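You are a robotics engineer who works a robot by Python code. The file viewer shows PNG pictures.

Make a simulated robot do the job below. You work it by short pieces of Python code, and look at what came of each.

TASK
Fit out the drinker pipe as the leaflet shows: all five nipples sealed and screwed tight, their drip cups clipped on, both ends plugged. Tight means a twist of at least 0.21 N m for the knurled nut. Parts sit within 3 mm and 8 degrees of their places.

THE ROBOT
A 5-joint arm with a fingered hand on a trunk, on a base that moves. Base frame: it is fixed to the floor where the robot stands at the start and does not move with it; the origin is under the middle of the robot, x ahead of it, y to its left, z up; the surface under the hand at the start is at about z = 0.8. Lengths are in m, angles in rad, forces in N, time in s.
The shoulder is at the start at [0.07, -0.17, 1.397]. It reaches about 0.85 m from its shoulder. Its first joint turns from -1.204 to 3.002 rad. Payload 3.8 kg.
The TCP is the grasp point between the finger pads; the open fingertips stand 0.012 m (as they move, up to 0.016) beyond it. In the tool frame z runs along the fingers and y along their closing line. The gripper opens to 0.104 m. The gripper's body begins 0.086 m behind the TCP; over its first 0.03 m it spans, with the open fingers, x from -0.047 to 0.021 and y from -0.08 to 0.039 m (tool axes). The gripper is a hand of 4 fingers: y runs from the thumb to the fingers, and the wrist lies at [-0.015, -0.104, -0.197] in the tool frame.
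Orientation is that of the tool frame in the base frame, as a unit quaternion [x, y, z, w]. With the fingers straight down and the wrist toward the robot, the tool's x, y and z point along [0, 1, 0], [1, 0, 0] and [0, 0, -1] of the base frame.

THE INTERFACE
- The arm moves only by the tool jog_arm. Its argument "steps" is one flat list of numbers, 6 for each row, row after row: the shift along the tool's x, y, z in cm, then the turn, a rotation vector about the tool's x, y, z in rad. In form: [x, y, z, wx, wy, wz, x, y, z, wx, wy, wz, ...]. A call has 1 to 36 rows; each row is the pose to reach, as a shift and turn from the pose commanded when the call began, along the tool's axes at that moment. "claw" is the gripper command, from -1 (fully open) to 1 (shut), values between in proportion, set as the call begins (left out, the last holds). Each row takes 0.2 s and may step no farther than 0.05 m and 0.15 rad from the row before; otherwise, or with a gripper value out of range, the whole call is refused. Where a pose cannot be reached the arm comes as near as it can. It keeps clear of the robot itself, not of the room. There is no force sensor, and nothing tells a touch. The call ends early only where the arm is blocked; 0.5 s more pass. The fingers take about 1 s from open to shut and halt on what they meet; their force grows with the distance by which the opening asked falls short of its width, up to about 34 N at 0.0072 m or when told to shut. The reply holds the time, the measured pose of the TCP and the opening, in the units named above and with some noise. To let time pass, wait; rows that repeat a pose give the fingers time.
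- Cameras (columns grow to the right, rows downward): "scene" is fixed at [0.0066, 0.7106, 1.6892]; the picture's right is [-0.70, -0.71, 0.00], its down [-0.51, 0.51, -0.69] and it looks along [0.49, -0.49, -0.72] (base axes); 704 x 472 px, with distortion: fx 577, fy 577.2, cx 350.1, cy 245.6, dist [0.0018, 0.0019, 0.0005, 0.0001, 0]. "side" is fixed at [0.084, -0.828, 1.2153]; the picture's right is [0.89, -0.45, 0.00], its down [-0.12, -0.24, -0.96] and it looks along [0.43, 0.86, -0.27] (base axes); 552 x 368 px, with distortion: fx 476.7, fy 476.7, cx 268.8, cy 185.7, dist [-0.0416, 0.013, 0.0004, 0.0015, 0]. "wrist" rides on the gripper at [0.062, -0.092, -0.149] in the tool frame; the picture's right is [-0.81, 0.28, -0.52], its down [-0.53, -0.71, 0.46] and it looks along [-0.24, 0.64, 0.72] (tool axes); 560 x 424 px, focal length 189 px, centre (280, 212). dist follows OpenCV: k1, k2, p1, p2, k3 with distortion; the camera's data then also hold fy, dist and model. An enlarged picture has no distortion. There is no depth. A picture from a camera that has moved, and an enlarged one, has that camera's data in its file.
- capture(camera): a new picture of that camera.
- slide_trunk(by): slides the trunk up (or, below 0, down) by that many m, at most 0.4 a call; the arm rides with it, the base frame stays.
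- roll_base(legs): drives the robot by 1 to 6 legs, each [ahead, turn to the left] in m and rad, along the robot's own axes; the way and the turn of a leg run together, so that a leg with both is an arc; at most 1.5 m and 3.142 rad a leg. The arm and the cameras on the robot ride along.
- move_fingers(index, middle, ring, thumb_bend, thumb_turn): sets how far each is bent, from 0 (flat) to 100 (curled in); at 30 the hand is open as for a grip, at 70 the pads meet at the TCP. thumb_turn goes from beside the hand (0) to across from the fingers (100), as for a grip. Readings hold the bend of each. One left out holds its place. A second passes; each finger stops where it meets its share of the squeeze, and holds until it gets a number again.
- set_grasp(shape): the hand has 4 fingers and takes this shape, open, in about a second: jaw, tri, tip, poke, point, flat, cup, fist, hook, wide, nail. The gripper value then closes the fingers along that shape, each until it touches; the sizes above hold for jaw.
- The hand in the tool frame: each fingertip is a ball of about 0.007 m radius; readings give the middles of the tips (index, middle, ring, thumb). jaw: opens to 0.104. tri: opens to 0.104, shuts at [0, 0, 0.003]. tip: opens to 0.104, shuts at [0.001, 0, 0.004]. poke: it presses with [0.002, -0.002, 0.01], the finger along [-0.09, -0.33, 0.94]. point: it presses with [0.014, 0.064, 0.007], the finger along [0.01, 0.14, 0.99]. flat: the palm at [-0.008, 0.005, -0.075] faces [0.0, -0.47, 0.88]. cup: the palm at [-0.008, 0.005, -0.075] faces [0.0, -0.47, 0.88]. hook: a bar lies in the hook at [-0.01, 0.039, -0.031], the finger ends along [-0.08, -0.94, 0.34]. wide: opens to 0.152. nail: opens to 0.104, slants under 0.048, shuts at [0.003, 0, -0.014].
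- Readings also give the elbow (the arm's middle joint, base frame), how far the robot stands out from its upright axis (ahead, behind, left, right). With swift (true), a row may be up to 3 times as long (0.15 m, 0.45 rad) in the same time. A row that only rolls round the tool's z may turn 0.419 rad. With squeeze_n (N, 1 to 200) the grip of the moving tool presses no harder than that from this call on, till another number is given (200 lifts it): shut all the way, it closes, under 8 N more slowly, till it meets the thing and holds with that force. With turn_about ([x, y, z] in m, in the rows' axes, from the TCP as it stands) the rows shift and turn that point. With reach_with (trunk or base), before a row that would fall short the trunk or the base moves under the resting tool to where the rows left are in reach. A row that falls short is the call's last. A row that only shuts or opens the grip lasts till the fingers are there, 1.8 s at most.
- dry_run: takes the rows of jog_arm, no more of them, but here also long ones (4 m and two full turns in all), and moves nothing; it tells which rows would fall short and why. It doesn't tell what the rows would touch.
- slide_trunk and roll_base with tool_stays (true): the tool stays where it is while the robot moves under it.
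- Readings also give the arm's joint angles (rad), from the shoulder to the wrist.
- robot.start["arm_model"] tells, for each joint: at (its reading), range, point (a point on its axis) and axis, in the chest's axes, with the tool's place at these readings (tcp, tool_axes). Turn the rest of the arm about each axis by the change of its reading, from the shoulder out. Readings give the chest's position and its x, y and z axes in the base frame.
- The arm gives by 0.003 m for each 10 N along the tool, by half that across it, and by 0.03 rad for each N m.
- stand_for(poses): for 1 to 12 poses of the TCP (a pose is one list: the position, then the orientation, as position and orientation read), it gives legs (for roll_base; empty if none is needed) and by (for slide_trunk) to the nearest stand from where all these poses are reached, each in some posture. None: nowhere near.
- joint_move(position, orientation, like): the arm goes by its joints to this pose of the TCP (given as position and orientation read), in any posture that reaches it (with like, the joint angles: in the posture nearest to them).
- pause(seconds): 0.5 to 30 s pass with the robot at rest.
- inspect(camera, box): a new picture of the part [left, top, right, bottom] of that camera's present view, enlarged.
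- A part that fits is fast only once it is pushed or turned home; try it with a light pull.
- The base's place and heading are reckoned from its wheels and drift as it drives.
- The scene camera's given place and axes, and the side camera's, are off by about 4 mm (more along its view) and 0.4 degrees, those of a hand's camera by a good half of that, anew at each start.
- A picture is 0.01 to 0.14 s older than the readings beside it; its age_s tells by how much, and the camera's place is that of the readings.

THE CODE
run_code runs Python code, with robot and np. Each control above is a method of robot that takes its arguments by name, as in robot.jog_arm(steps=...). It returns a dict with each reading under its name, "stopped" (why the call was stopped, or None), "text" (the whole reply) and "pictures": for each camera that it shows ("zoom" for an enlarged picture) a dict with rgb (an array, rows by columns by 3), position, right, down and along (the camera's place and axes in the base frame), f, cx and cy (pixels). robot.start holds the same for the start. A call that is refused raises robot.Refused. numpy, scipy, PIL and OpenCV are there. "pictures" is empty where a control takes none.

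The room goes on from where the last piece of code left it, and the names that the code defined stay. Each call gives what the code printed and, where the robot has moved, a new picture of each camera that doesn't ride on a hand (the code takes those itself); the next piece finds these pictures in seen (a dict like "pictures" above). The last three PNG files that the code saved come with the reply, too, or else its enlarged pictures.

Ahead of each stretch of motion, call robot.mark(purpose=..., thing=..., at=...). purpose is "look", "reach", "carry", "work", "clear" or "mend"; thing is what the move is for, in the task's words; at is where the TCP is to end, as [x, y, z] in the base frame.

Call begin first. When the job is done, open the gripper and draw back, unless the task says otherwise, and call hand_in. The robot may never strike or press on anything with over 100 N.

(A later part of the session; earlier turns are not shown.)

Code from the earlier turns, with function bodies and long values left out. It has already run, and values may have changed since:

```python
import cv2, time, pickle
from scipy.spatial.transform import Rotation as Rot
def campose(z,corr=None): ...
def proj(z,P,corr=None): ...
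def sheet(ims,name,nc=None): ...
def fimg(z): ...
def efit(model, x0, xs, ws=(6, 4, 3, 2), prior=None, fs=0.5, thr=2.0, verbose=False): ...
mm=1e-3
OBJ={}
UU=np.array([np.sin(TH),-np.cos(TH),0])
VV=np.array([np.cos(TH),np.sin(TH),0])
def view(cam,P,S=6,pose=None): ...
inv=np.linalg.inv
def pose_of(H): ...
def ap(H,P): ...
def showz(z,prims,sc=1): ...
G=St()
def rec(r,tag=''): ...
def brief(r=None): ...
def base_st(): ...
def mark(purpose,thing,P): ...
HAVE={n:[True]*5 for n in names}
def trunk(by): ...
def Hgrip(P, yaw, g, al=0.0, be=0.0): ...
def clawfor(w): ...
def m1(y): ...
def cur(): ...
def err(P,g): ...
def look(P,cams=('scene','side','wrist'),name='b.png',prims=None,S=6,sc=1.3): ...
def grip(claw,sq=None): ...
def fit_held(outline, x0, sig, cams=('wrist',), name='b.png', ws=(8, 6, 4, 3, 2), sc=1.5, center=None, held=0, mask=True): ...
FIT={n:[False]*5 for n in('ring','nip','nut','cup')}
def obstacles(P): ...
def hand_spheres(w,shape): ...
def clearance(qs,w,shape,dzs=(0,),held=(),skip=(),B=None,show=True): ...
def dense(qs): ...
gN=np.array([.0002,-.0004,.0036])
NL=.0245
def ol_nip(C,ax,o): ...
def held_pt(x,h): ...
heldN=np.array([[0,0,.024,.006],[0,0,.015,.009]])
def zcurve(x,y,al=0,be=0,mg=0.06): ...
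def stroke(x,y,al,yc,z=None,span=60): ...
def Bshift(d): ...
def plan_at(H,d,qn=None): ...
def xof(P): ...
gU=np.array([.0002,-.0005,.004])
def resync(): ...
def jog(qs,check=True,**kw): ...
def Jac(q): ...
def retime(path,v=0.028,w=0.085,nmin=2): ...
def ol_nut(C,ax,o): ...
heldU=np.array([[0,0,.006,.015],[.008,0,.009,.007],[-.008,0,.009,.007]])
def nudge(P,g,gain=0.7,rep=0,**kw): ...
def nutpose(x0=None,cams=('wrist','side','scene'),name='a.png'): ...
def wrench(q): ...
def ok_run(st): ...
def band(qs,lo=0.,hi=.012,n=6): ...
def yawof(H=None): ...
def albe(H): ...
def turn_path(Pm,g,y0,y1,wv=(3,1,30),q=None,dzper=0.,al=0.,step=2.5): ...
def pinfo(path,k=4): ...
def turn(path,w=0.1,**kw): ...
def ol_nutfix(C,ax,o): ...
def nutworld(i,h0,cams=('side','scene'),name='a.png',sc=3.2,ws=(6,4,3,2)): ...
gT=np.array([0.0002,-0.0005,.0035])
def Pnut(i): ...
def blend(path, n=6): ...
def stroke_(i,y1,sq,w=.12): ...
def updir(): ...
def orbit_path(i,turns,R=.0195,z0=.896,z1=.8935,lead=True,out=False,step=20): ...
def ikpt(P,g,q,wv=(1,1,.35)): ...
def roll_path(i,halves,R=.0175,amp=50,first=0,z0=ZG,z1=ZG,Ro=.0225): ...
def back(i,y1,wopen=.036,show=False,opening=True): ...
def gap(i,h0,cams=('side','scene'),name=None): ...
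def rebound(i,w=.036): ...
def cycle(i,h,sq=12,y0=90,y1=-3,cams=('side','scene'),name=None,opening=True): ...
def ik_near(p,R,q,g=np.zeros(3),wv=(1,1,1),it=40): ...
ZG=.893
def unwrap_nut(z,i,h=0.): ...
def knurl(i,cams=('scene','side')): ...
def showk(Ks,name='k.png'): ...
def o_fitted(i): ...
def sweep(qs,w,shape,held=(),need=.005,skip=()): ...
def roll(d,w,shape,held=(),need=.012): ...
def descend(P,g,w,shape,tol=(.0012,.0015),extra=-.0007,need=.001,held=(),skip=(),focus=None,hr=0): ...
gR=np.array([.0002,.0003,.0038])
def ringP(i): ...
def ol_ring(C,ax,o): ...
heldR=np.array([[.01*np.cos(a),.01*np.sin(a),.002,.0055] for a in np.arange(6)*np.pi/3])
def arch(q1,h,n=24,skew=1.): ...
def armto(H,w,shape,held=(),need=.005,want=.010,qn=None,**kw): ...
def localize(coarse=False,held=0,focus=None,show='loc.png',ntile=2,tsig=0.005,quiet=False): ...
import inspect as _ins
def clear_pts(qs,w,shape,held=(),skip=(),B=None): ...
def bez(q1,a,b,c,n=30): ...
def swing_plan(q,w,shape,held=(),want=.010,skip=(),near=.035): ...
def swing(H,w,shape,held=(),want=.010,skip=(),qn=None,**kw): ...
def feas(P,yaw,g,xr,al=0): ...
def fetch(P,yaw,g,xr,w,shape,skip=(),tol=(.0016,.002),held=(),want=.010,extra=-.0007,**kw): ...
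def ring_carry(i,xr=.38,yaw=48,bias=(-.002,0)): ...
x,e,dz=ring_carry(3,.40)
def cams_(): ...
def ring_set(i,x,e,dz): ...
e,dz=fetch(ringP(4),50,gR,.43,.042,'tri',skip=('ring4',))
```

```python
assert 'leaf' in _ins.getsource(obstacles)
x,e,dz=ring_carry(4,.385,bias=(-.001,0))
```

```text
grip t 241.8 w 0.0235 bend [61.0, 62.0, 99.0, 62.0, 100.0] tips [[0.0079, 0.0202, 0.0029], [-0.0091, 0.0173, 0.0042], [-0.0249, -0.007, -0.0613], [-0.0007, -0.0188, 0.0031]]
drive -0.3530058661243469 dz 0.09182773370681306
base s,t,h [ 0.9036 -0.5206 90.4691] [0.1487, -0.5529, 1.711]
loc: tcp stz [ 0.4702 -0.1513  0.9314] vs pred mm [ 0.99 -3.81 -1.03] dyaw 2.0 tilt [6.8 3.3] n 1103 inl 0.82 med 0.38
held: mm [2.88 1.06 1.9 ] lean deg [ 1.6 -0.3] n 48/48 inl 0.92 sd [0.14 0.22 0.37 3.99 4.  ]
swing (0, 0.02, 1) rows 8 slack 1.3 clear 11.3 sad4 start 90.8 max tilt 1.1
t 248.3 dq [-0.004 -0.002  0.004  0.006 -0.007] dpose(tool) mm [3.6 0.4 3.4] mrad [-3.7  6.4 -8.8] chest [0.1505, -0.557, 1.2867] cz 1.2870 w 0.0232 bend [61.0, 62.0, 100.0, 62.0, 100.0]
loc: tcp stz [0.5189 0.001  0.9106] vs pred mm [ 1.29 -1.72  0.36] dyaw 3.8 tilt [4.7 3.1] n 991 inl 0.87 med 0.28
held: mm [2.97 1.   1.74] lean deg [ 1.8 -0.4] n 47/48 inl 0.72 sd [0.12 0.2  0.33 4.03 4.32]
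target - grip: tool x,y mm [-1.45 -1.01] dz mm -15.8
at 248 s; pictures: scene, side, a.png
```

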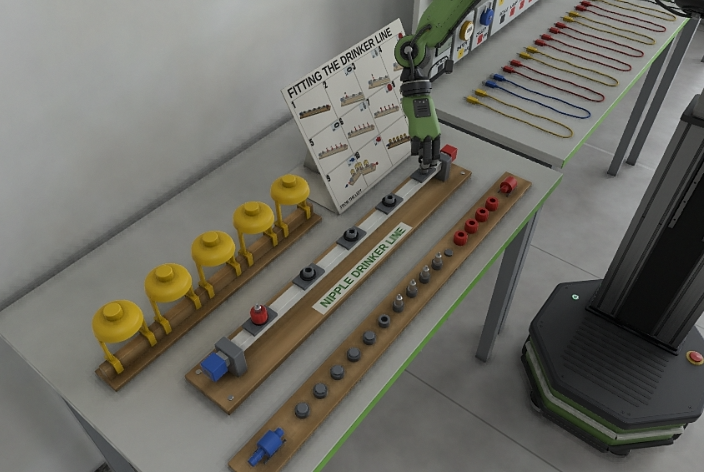

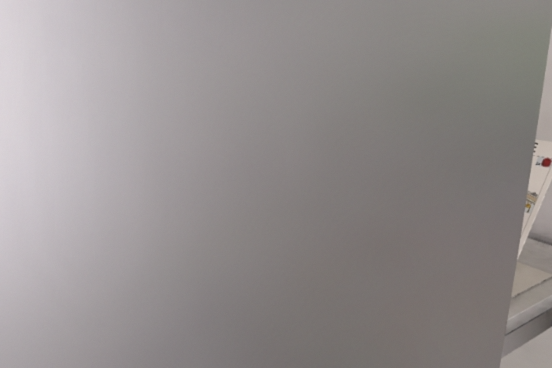

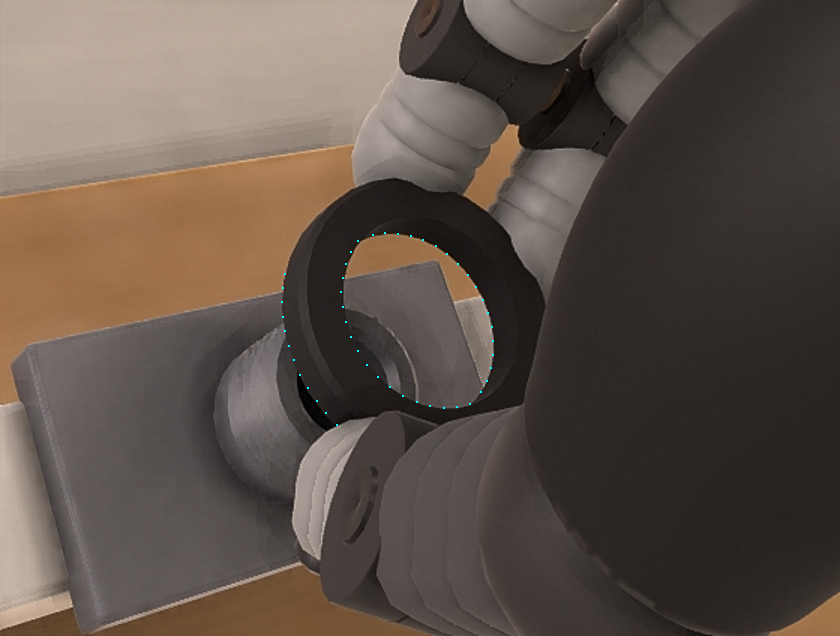

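```python
Ps=OBJ['sad'][4]+[0,0,.0025]
nudge(Ps,x[:3],gain=.95);localize(focus=OBJ['sad'][4],held=24,ntile=2,show=None);e,dz=err(Ps,x[:3])
assert np.hypot(*e)<.0012
trunk(dz-.0090);localize(focus=OBJ['sad'][4],held=24,ntile=2,show=None);e,dz=err(Ps,x[:3])
look(OBJ['sad'][4],cams_(),name='b.png');brief()
print(NL,heldN,heldU,gU,gT,gN,G.up,ZG)
```

```text
nudge dq [ 0.0005  0.001  -0.007   0.0072  0.0012] z moves mm 1.4
loc: tcp stz [0.5189 0.0033 0.9117] vs pred mm [ 0.4   0.7  -0.23] dyaw 0.2 tilt [3.5 2.8] n 1025 inl 0.86 med 0.29
target - grip: tool x,y mm [0.09 0.74] dz mm -16.9
loc: tcp stz [0.5184 0.0033 0.8868] vs pred mm [-0.42 -0.05  0.96] dyaw -9.2 tilt [6.3 2.4] n 998 inl 0.86 med 0.29
target - grip: tool x,y mm [0.39 0.38] dz mm 8.0
t 250.0 dq [-0.    -0.004  0.006  0.002 -0.001] dpose(tool) mm [3.  1.2 1.5] mrad [-5.3  5.6 -2.6] chest [0.1507, -0.5567, 1.26] cz 1.2611 w 0.0232 bend [60.0, 63.0, 100.0, 61.0, 100.0]
0.0245 [[0.    0.    0.024 0.006]
 [0.    0.    0.015 0.009]] [[ 0.     0.     0.006  0.015]
 [ 0.008  0.     0.009  0.007]
 [-0.008  0.     0.009  0.007]] [ 0.0002 -0.0005  0.004 ] [ 0.0002 -0.0005  0.0035] [ 0.0002 -0.0004  0.0036] [ 0.  0. -1.] 0.893
at 250 s; pictures: scene, side, b.png
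```

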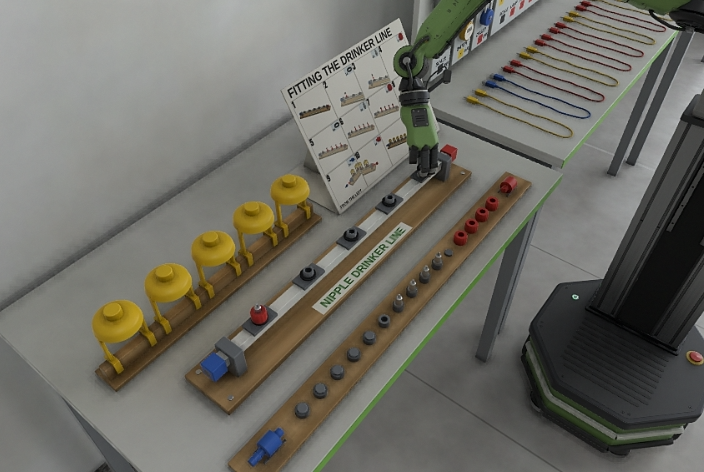

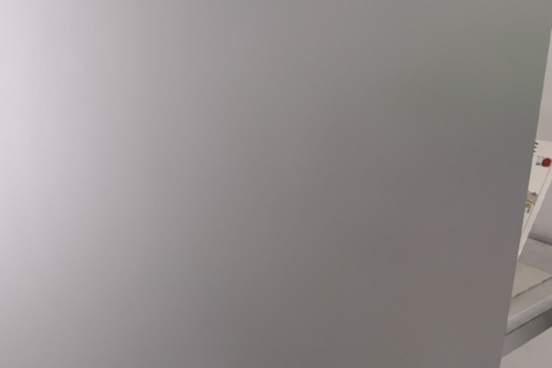

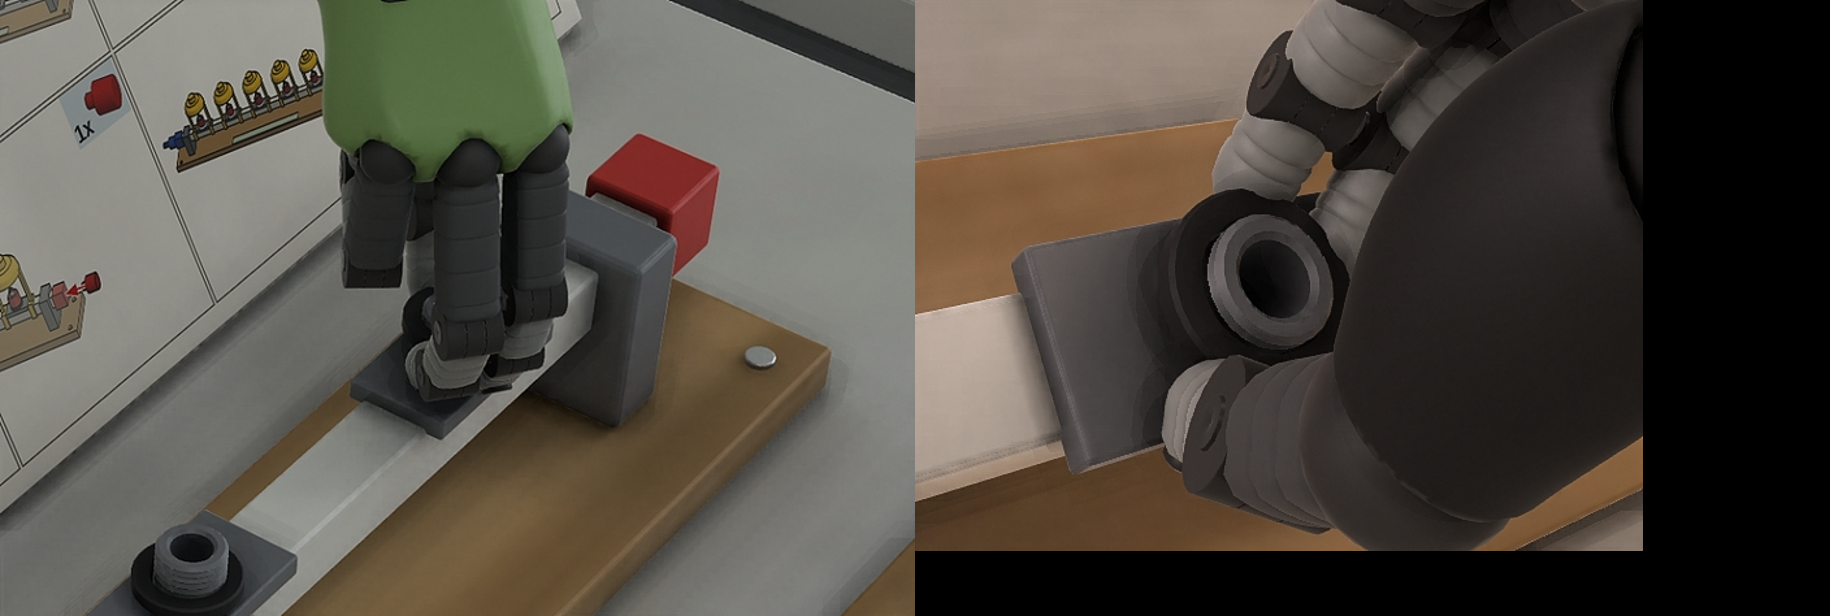

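```python
mark('clear','sealing ring 5',cur()[:3,3]+[0,0,.06])
grip(clawfor(.040));FIT['ring'][4]=True;HAVE['sad'][4]=False
look(OBJ['sad'][4]-[0,0,.008],cams_(),name='a.png')
def nipP(i): return OBJ['nip'][i]*[1,1,0]+[0,0,.8355]
P=nipP(1);d=xof(P)-.335;q,dz=plan_at(Hgrip(P,28,gN),d);print(d,dz,q)
trunk(dz+.036)
mark('reach','nipple 2',P+[0,0,.004])
rec(robot.set_grasp(shape='tip'))
roll(d,.104,'tip');localize(coarse=True,ntile=3,show=None,tsig=.003)
swing(Hgrip(P,28,gN),.028,'tip',claw=clawfor(.028));brief()
e,dz=descend(P,gN,.028,'tip',skip=('nipT1',),tol=(.0008,.0015))
look(P,cams_(),name='b.png')
```

```text
grip t 251.5 w 0.0413 bend [55.0, 53.0, 96.0, 55.0, 100.0] tips [[0.0099, 0.0262, 0.0037], [-0.0084, 0.0284, 0.0031], [-0.0253, -0.007, -0.0559], [-0.0002, -0.0285, 0.0029]]
0.3538147840669687 0.026616344463545785 [-0.9734  1.6013  1.905  -0.0555  1.2016]
base s,t,h [ 0.5553 -0.5283 90.6302] [0.1019, -0.2138, 1.725]
loc: tcp stz [0.1645 0.     0.9488] vs pred mm [-2.13  0.8  -0.61] dyaw 4.5 tilt [6.4 3.3] n 1323 inl 0.84 med 0.32
swing (0, 0, 1) rows 8 slack 8.4 clear 18.4 nipT1 start 49.2 max tilt 0.2
t 262.6 dq [-0.004 -0.009  0.011 -0.009 -0.011] dpose(tool) mm [ 4.2 -1.5  2.3] mrad [-1.5  2.5 -2.8] chest [0.1006, -0.2115, 1.3223] cz 1.3237 w 0.0282 bend [59.0, 93.0, 95.0, 60.0, 100.0]
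loc: tcp stz [ 0.2132 -0.151   0.8734] vs pred mm [-0.32 -1.14 -1.68] dyaw -1.6 tilt [0.5 2.5] n 615 inl 0.77 med 0.43
target - grip: tool x,y mm [-0.84 -0.81] dz mm -34.3
nudge dq [-0.0004 -0.0014 -0.0032  0.0032 -0.0014] z moves mm -0.4
clearance [('nipT2', 9.7, 0), ('nipT0', 12.0, 0), ('tray0', 17.8, 0)]
loc: tcp stz [ 0.213  -0.1496  0.8389] vs pred mm [-0.37  0.47  0.47] dyaw 2.0 tilt [ 4.1 -0.2] n 448 inl 0.80 med 0.38
target - grip: tool x,y mm [ 0.42 -0.29] dz mm 0.2
at 264 s; pictures: scene, side, a.png, b.png
```

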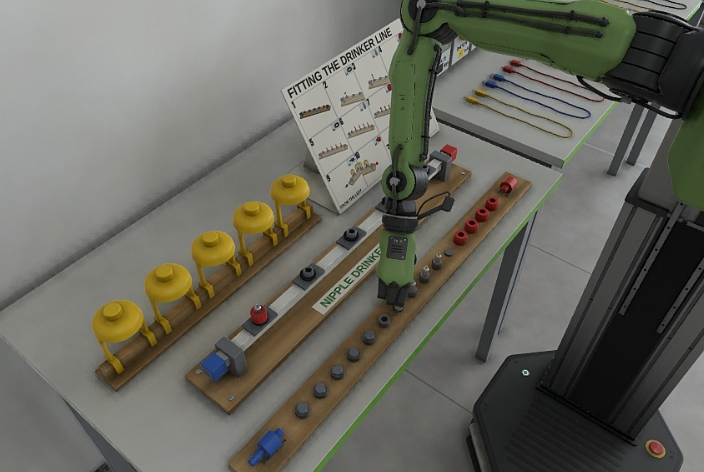

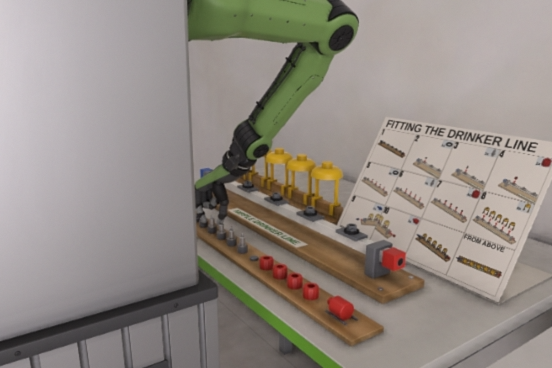

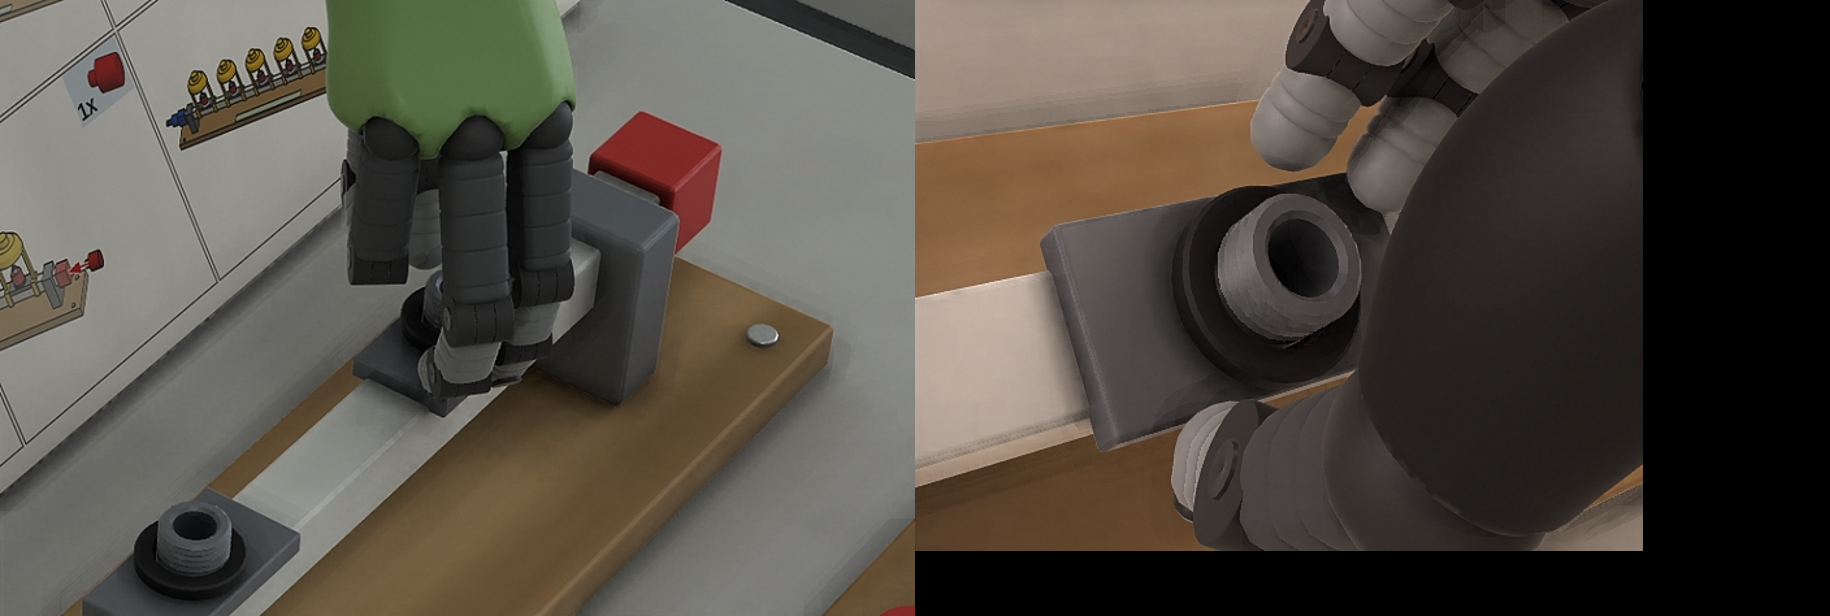

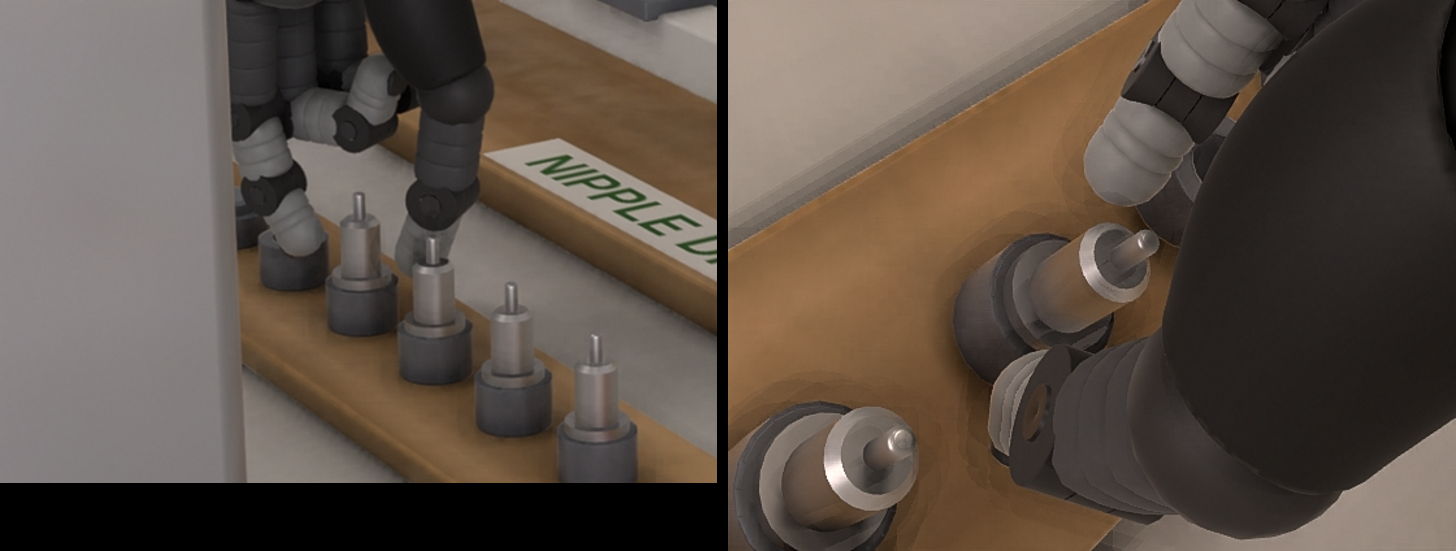

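```python
def nip_carry(i,xr=None,yaw=28,hover=.008,cams=('wrist','side','scene')):
    grip(1,8);HAVE['nip'][i]=False;g=ap(inv(cur()),nipP(i));x0=np.r_[g,0,0]
    Ps=OBJ['sad'][i];mark('carry','nipple %d'%(i+1),Ps+[0,0,.016])
    d=0 if xr is None else xof(Ps)-xr;q,dz=plan_at(Hgrip(Ps,yaw,held_pt(x0,NL)),d);print('drive',d,'dz',dz)
    trunk(max(dz+hover,.058 if d else .032))
    roll(d,.010,'tip',heldN,need=.008)
    localize(coarse=abs(d)>.004,held=12,ntile=3,show=None,tsig=.003)
    x=fit_held(ol_nip,x0,[.001,.002,.0007,.04,.04],('wrist',),mask=False,name='a.png')
    assert np.abs(x[3:]).max()<.1
    swing(Hgrip(Ps,yaw,held_pt(x,NL)),.010,'tip',heldN);brief()
    return nip_meas(i,x,cams)
def nip_meas(i,x,cams):
    localize(focus=OBJ['sad'][i],held=12,ntile=2,show=None)
    x=fit_held(ol_nip,x,[.001,.001,.0007,.03,.03],cams,mask=False,name='a.png',ws=(6,4,3,2),sc=1.2);e,dz=err(OBJ['sad'][i],held_pt(x,NL))
    return x,e,dz
x,e,dz=nip_carry(1)
```

```text
grip t 265.5 w 0.0088 bend [66.0, 94.0, 96.0, 68.0, 100.0] tips [[0.0005, 0.0117, 0.0034], [-0.0088, -0.0028, -0.049], [-0.0245, -0.0074, -0.0581], [-0.0003, -0.0106, 0.0032]]
drive 0 dz 0.003464645379561509
loc: tcp stz [ 0.2135 -0.1492  0.8703] vs pred mm [ 0.48  0.37 -0.6 ] dyaw -1.1 tilt [1.7 1.2] n 530 inl 0.81 med 0.31
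held: mm [ 1.16 -0.74  3.2 ] lean deg [ 5.9 -0.9] n 22/38 inl 0.50 sd [ 0.26  0.37  0.65 11.01  8.94]
Traceback (most recent call last):
  File "code87", line 16, in <module>
    x,e,dz=nip_carry(1)
           ~~~~~~~~~^^^
  File "code87", line 9, in nip_carry
    assert np.abs(x[3:]).max()<.1
           ^^^^^^^^^^^^^^^^^^^^^^
AssertionError
at 267 s; pictures: scene, side, a.png
```

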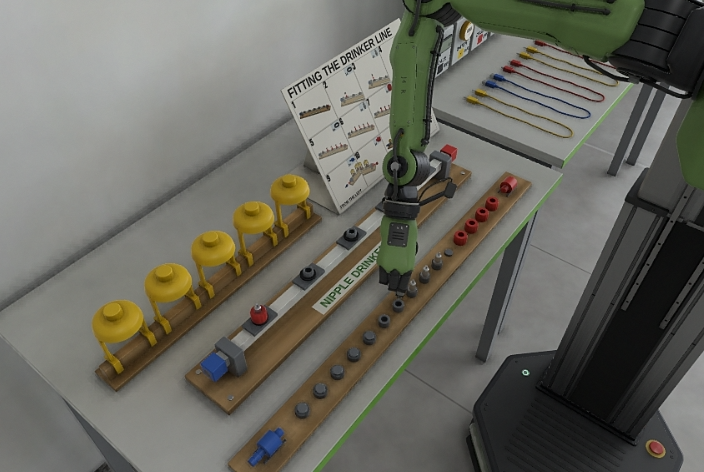

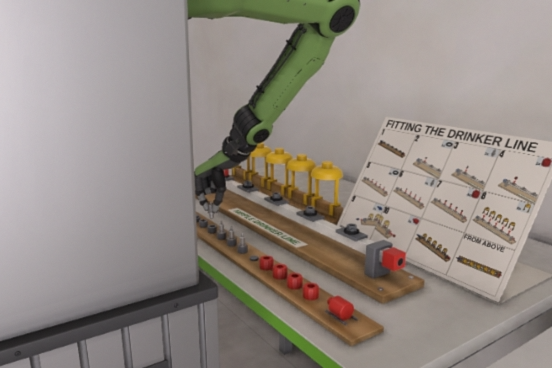

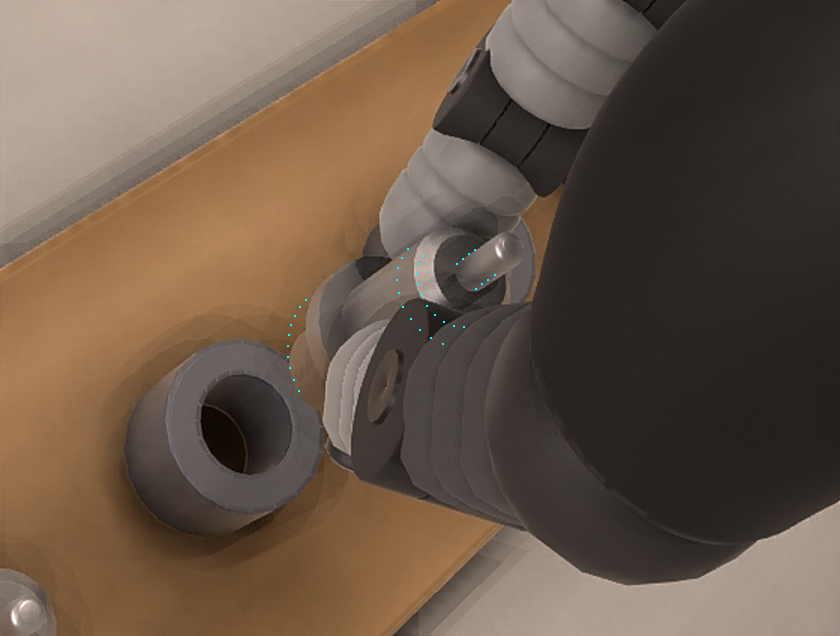

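```python
def fit_held2(outline,x0,sig,cams=('wrist',),name='a.png',ws=(6,4,3,2),sc=1.3,N=2500,top=5,span=2.,Zs=None):
    H=cur();x0=np.array(x0,float);sig=np.array(sig)
    if Zs is None: Zs=[view(c,ap(H,x0[:3]),6,pose_of(H@G.X)) for c in cams]
    def geo(x):
        R=H[:3,:3]@Rot.from_rotvec([x[3],x[4],0]).as_matrix();return ap(H,x[:3]),R@G.up
    def m1(x): return [(z,)+tuple(outline(*geo(x),campose(z)[1])) for z in Zs],None
    Gs=[]
    for z in Zs:
        I=cv2.GaussianBlur(fimg(z),(0,0),1.2);Gs.append((cv2.Sobel(I,cv2.CV_32F,1,0)/8,cv2.Sobel(I,cv2.CV_32F,0,1)/8))
    L0=m1(x0)[0];J=[];U0=[];Nn=[]
    for z,P,T in L0:
        u=proj(z,P);t=proj(z,P+1e-4*T)-u;t/=np.linalg.norm(t,axis=1)[:,None];U0.append(u);Nn.append(np.c_[-t[:,1],t[:,0]]);J.append([])
    for j in range(5):
        dx=np.zeros(5);dx[j]=sig[j]*.3
        for k,(z,P,T) in enumerate(m1(x0+dx)[0]): J[k].append((proj(z,P)-U0[k])/.3)
    rs=np.random.RandomState(0).uniform(-span,span,(N*4,5));S=-.03*(rs**2).sum(1)
    for k in range(len(Zs)):
        U=U0[k][None]+np.einsum('nj,jpc->npc',rs,np.array(J[k]));h,w_=Gs[k][0].shape[:2];U=np.clip(np.round(U),0,[w_-1,h-1]).astype(int)
        g=np.linalg.norm(Gs[k][0][U[...,1],U[...,0]]*Nn[k][None,:,:1]+Gs[k][1][U[...,1],U[...,0]]*Nn[k][None,:,1:],axis=2);S=S+np.sqrt(np.minimum(g,10)).mean(1)
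    R_=[]
    for r in [np.zeros(5)]+list(rs[np.argsort(-S)[:top]]):
        x,inf=efit(m1,x0+r*sig,[mm]*3+[.03]*2,ws=ws,prior=lambda x:(x-x0)/sig);R_.append((inf['inl']*inf['n'],x,inf))
    _,x,inf=max(R_,key=lambda r:r[0]);G.V=Zs;G.finf=inf
    print('held: mm',np.round(x[:3]/mm,2),'lean deg',np.round(np.degrees(x[3:]),1),'n %d/%d inl %.2f'%(inf['n'],inf['tot'],inf['inl']),'sd',np.round(inf['sd']*1e3,2))
    if name: sheet([showz(z,[P],sc) for z,P,T in m1(x)[0]],name,2 if len(Zs)>1 else 1)
    return x
x=fit_held2(ol_nip,np.r_[gN,0,0],[.001,.0015,.0007,.04,.04],('wrist','side'))
```

```text
held: mm [0.51 1.14 1.67] lean deg [ 1.4 -0.3] n 81/84 inl 0.77 sd [0.04 0.05 0.07 2.79 2.28]
at 267 s; pictures: a.png
```

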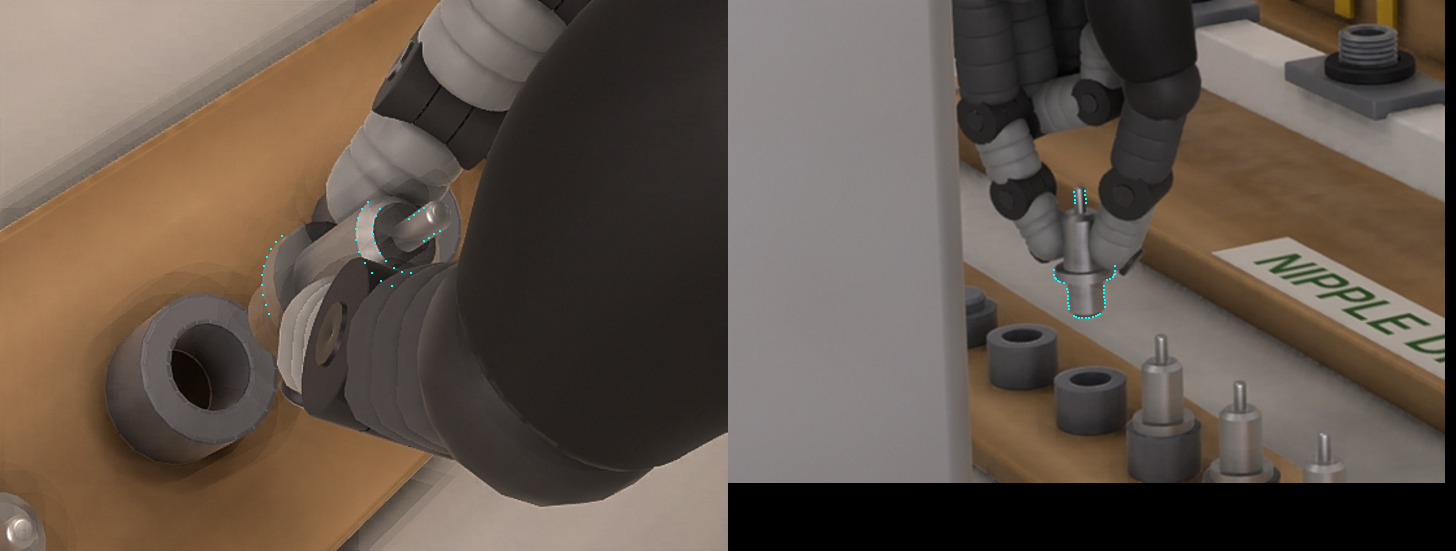

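```python
def nip_meas(i,x,cams):
    localize(focus=OBJ['sad'][i],held=12,ntile=2,show=None)
    x=fit_held2(ol_nip,x,[.0007,.0007,.0006,.02,.02],cams,sc=1.2,top=3);e,dz=err(OBJ['sad'][i],held_pt(x,NL))
    return x,e,dz
swing(Hgrip(OBJ['sad'][1],28,held_pt(x,NL)),.010,'tip',heldN);brief()
x,e,dz=nip_meas(1,x,('wrist','side','scene'))
```

```text
swing (0, 0, 1) rows 9 slack 2.0 clear 12.0 sad1 start 14.3 max tilt 0.3
t 268.7 dq [-0.003 -0.007  0.01  -0.006 -0.012] dpose(tool) mm [ 4.3 -1.8  2.5] mrad [ 0.2  1.7 -6.7] chest [0.1014, -0.2103, 1.3193] cz 1.3211 w 0.0083 bend [66.0, 100.0, 100.0, 68.0, 100.0]
loc: tcp stz [0.1316 0.0018 0.9461] vs pred mm [ 1.34  1.21 -0.29] dyaw -0.1 tilt [-0.2 -0.2] n 1100 inl 0.85 med 0.34
held: mm [0.74 1.2  2.41] lean deg [1.4 0.2] n 115/122 inl 0.65 sd [0.03 0.04 0.07 2.99 2.01]
target - grip: tool x,y mm [0.03 1.7 ] dz mm -28.6
at 269 s; pictures: scene, side, a.png
```

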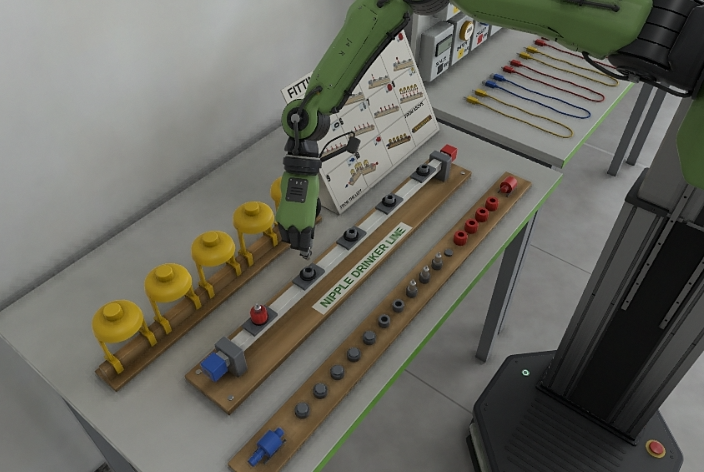

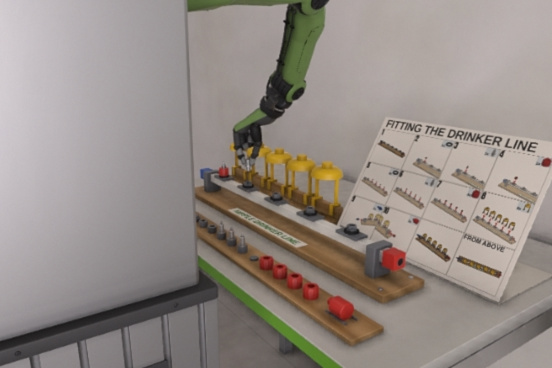

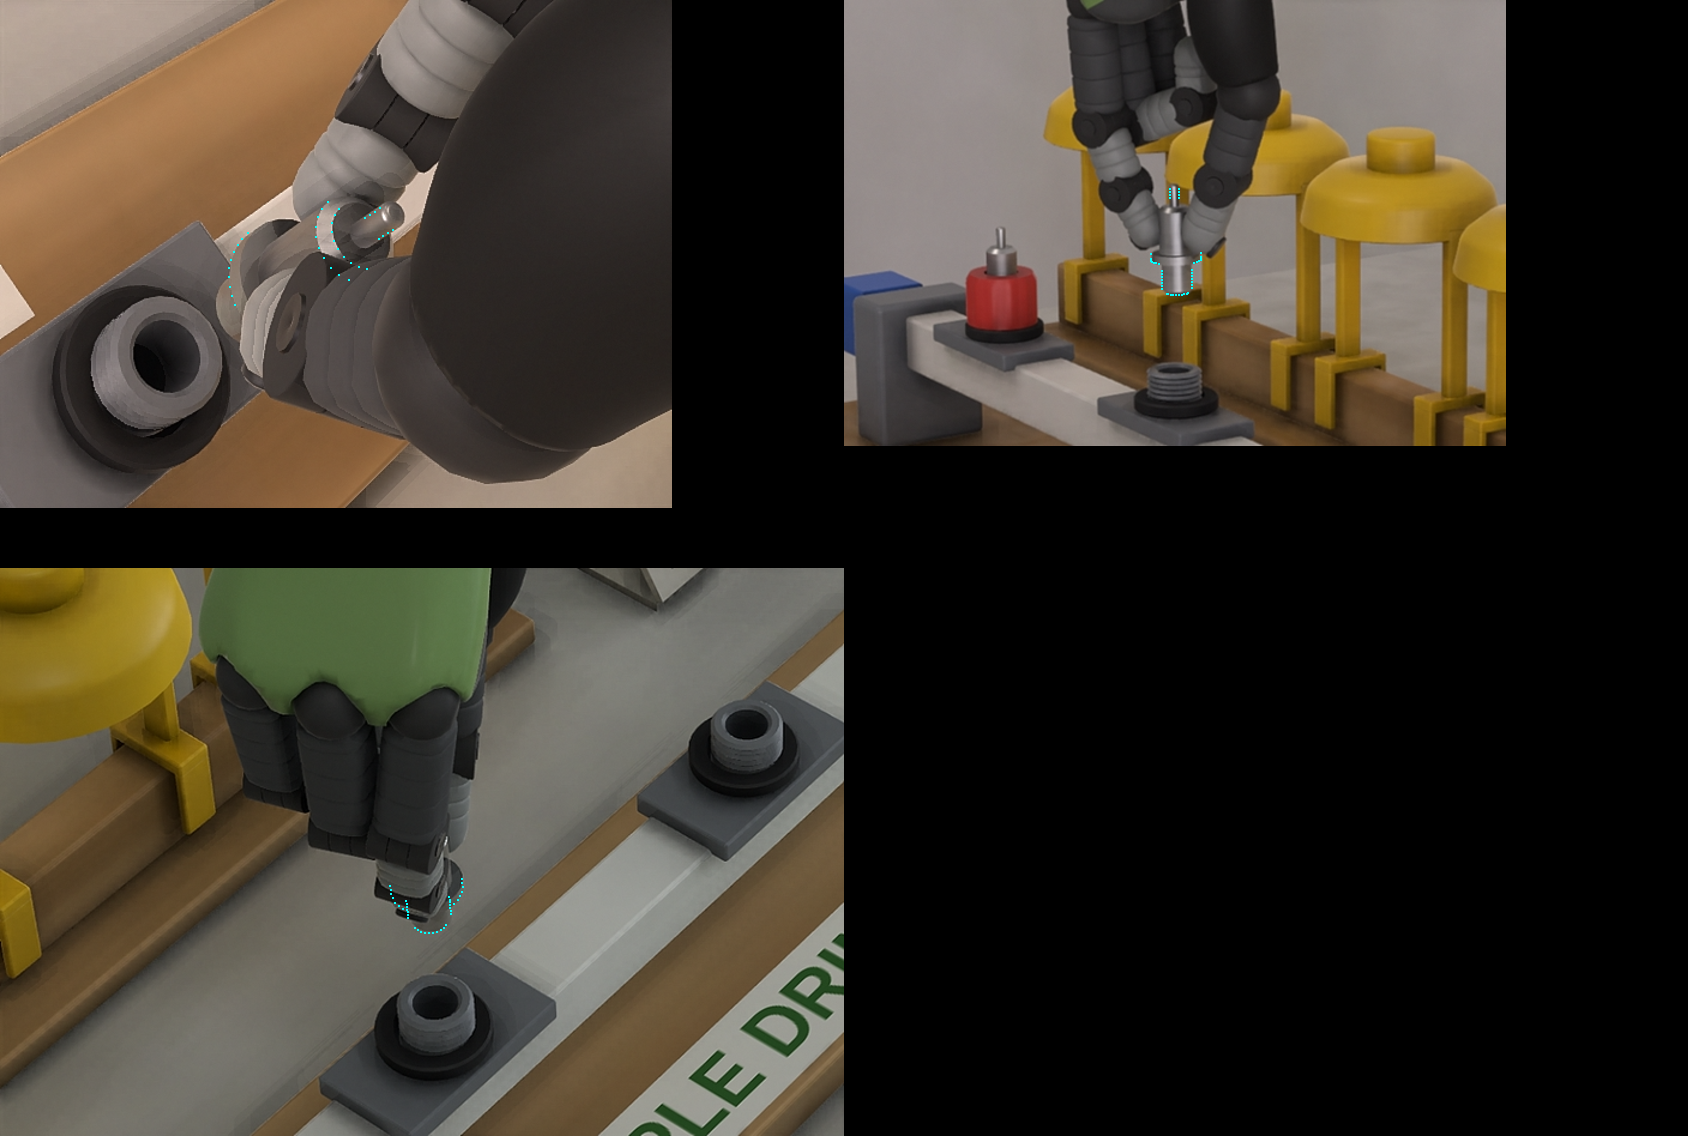

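```python
dz=nudge(OBJ['sad'][1],held_pt(x,NL),gain=.9)
trunk(dz+.002)
x,e,dz=nip_meas(1,x,('wrist','side'))
```

```text
nudge dq [ 0.001   0.0034  0.0014 -0.0012  0.0036] z moves mm 1.0
loc: tcp stz [0.1302 0.0003 0.9208] vs pred mm [-0.12 -0.71  1.32] dyaw -1.0 tilt [3.5 5.3] n 917 inl 0.84 med 0.35
held: mm [1.14 0.63 1.31] lean deg [0.6 0.1] n 75/84 inl 0.71 sd [0.05 0.06 0.1  3.48 2.49]
target - grip: tool x,y mm [-1.08  0.01] dz mm -4.4
at 270 s; pictures: scene, side, a.png
```

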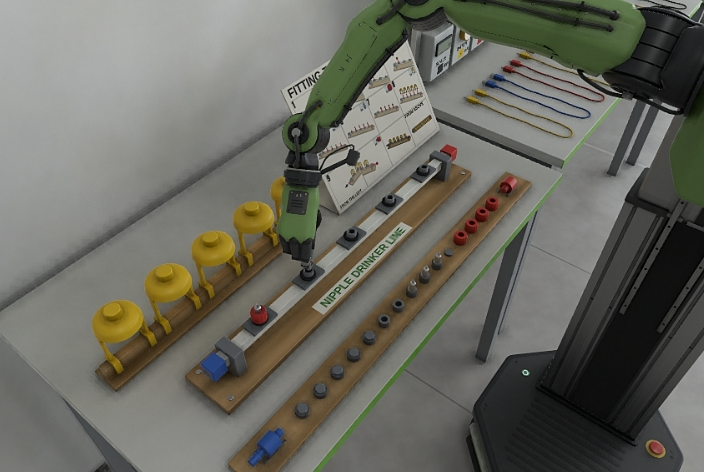

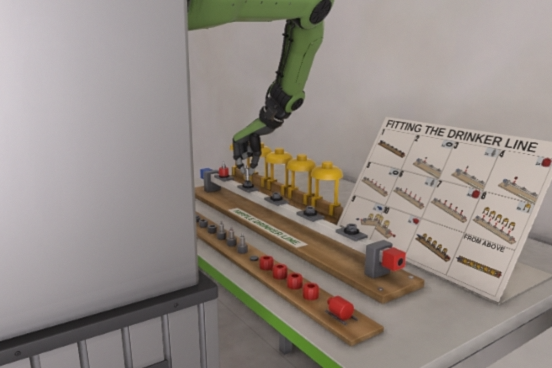

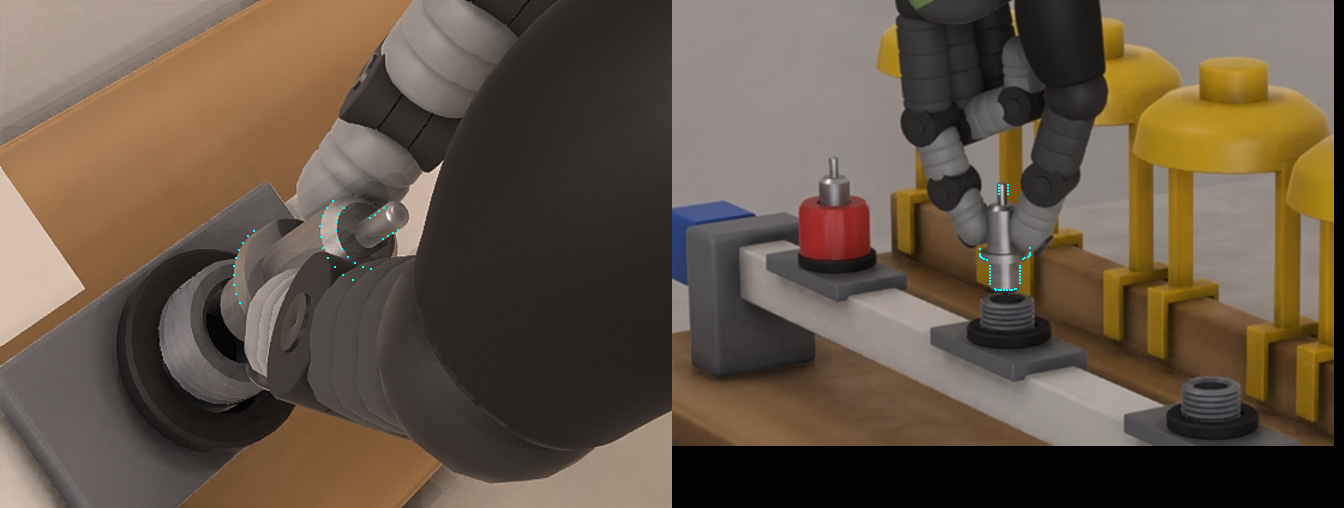

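```python
trunk(dz-.0125)
x,e,dz=nip_meas(1,x,('wrist','side'));brief()
```

```text
loc: tcp stz [0.1297 0.0007 0.9038] vs pred mm [-0.49  0.34 -0.06] dyaw 0.9 tilt [5.7 4.8] n 869 inl 0.85 med 0.36
held: mm [ 1.32  0.16 -0.21] lean deg [-1.4 -0.8] n 74/84 inl 0.59 sd [0.05 0.08 0.12 3.78 2.84]
target - grip: tool x,y mm [-0.39 -0.7 ] dz mm 11.0
t 271.3 dq [-0.004 -0.001  0.003  0.005 -0.002] dpose(tool) mm [3.2 0.7 3. ] mrad [ 0.3  8.5 -6.8] chest [0.1004, -0.2121, 1.2756] cz 1.2766 w 0.0082 bend [67.0, 100.0, 100.0, 68.0, 100.0]
at 271 s; pictures: scene, side, a.png
```

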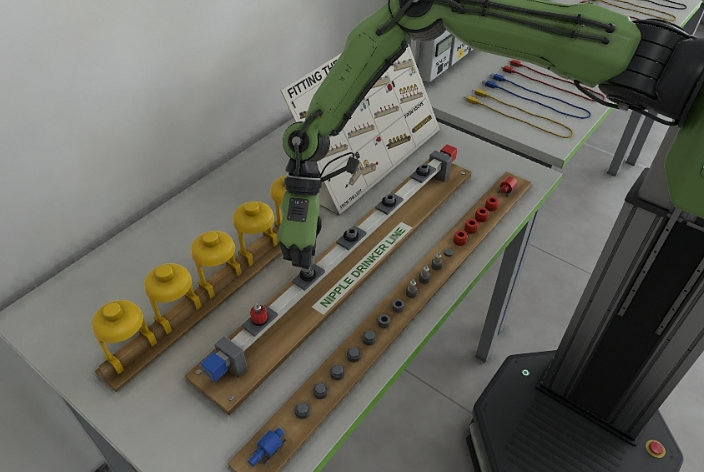

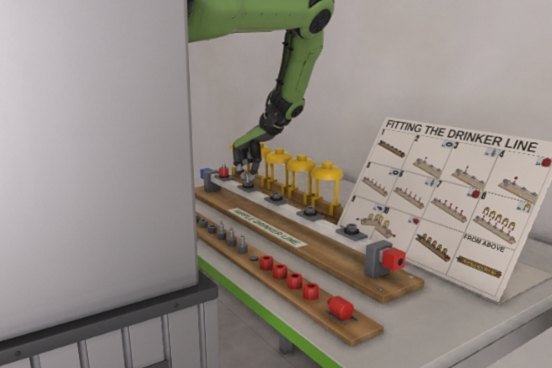

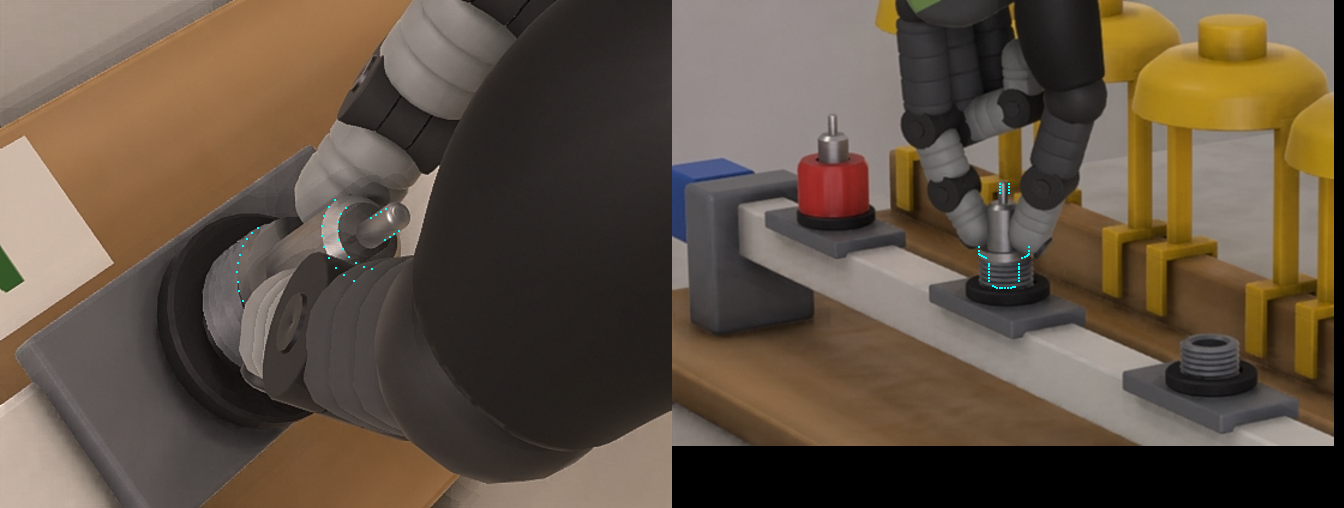

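```python
mark('clear','nipple 2',cur()[:3,3])
grip(clawfor(.030));FIT['nip'][1]=True
look(OBJ['sad'][1]+[0,0,.005],cams_(),name='a.png')
P=nipP(2);mark('reach','nipple 3',P+[0,0,.004])
e,dz=fetch(P,28,gN,.405,.030,'tip',skip=('nipT2',),tol=(.0008,.0015));brief()
look(P,cams_(),name='b.png')
```

```text
grip t 272.8 w 0.0298 bend [58.0, 94.0, 96.0, 59.0, 100.0] tips [[0.0003, 0.0222, 0.0044], [-0.0081, -0.0041, -0.0497], [-0.0255, -0.0065, -0.0556], [0.0004, -0.0238, 0.0031]]
drive -0.1138 dz -0.0401
swing (0.08, 0.04, 0.4) rows 12 slack 0.8 clear 7.2 sad1 start 7.6 max tilt 4.2
base s,t,h [ 0.6702 -0.5242 90.8272] [0.1189, -0.3248, 1.718]
loc: tcp stz [ 0.2604 -0.1503  0.8782] vs pred mm [-0.57 -0.67 -1.01] dyaw 5.2 tilt [1.4 2.4] n 677 inl 0.78 med 0.41
target - grip: tool x,y mm [-0.83  0.64] dz mm -39.1
nudge dq [ 0.0007  0.0022 -0.002   0.0022  0.0023] z moves mm 0.5
clearance [('nipT3', 9.4, 0), ('nipT1', 11.9, 0), ('tray0', 17.9, 0)]
loc: tcp stz [ 0.2577 -0.1505  0.8384] vs pred mm [-1.94 -0.55 -0.02] dyaw 0.2 tilt [2.9 3.2] n 449 inl 0.85 med 0.34
target - grip: tool x,y mm [ 0.31 -1.87] dz mm 0.7
t 279.1 dq [-0.002  0.     0.005  0.002 -0.006] dpose(tool) mm [ 3.1 -0.7  1.4] mrad [ 0.   3.  -8.4] chest [0.1171, -0.3237, 1.2339] cz 1.2363 w 0.0298 bend [58.0, 93.0, 95.0, 59.0, 100.0]
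at 279 s; pictures: scene, side, a.png, b.png
```

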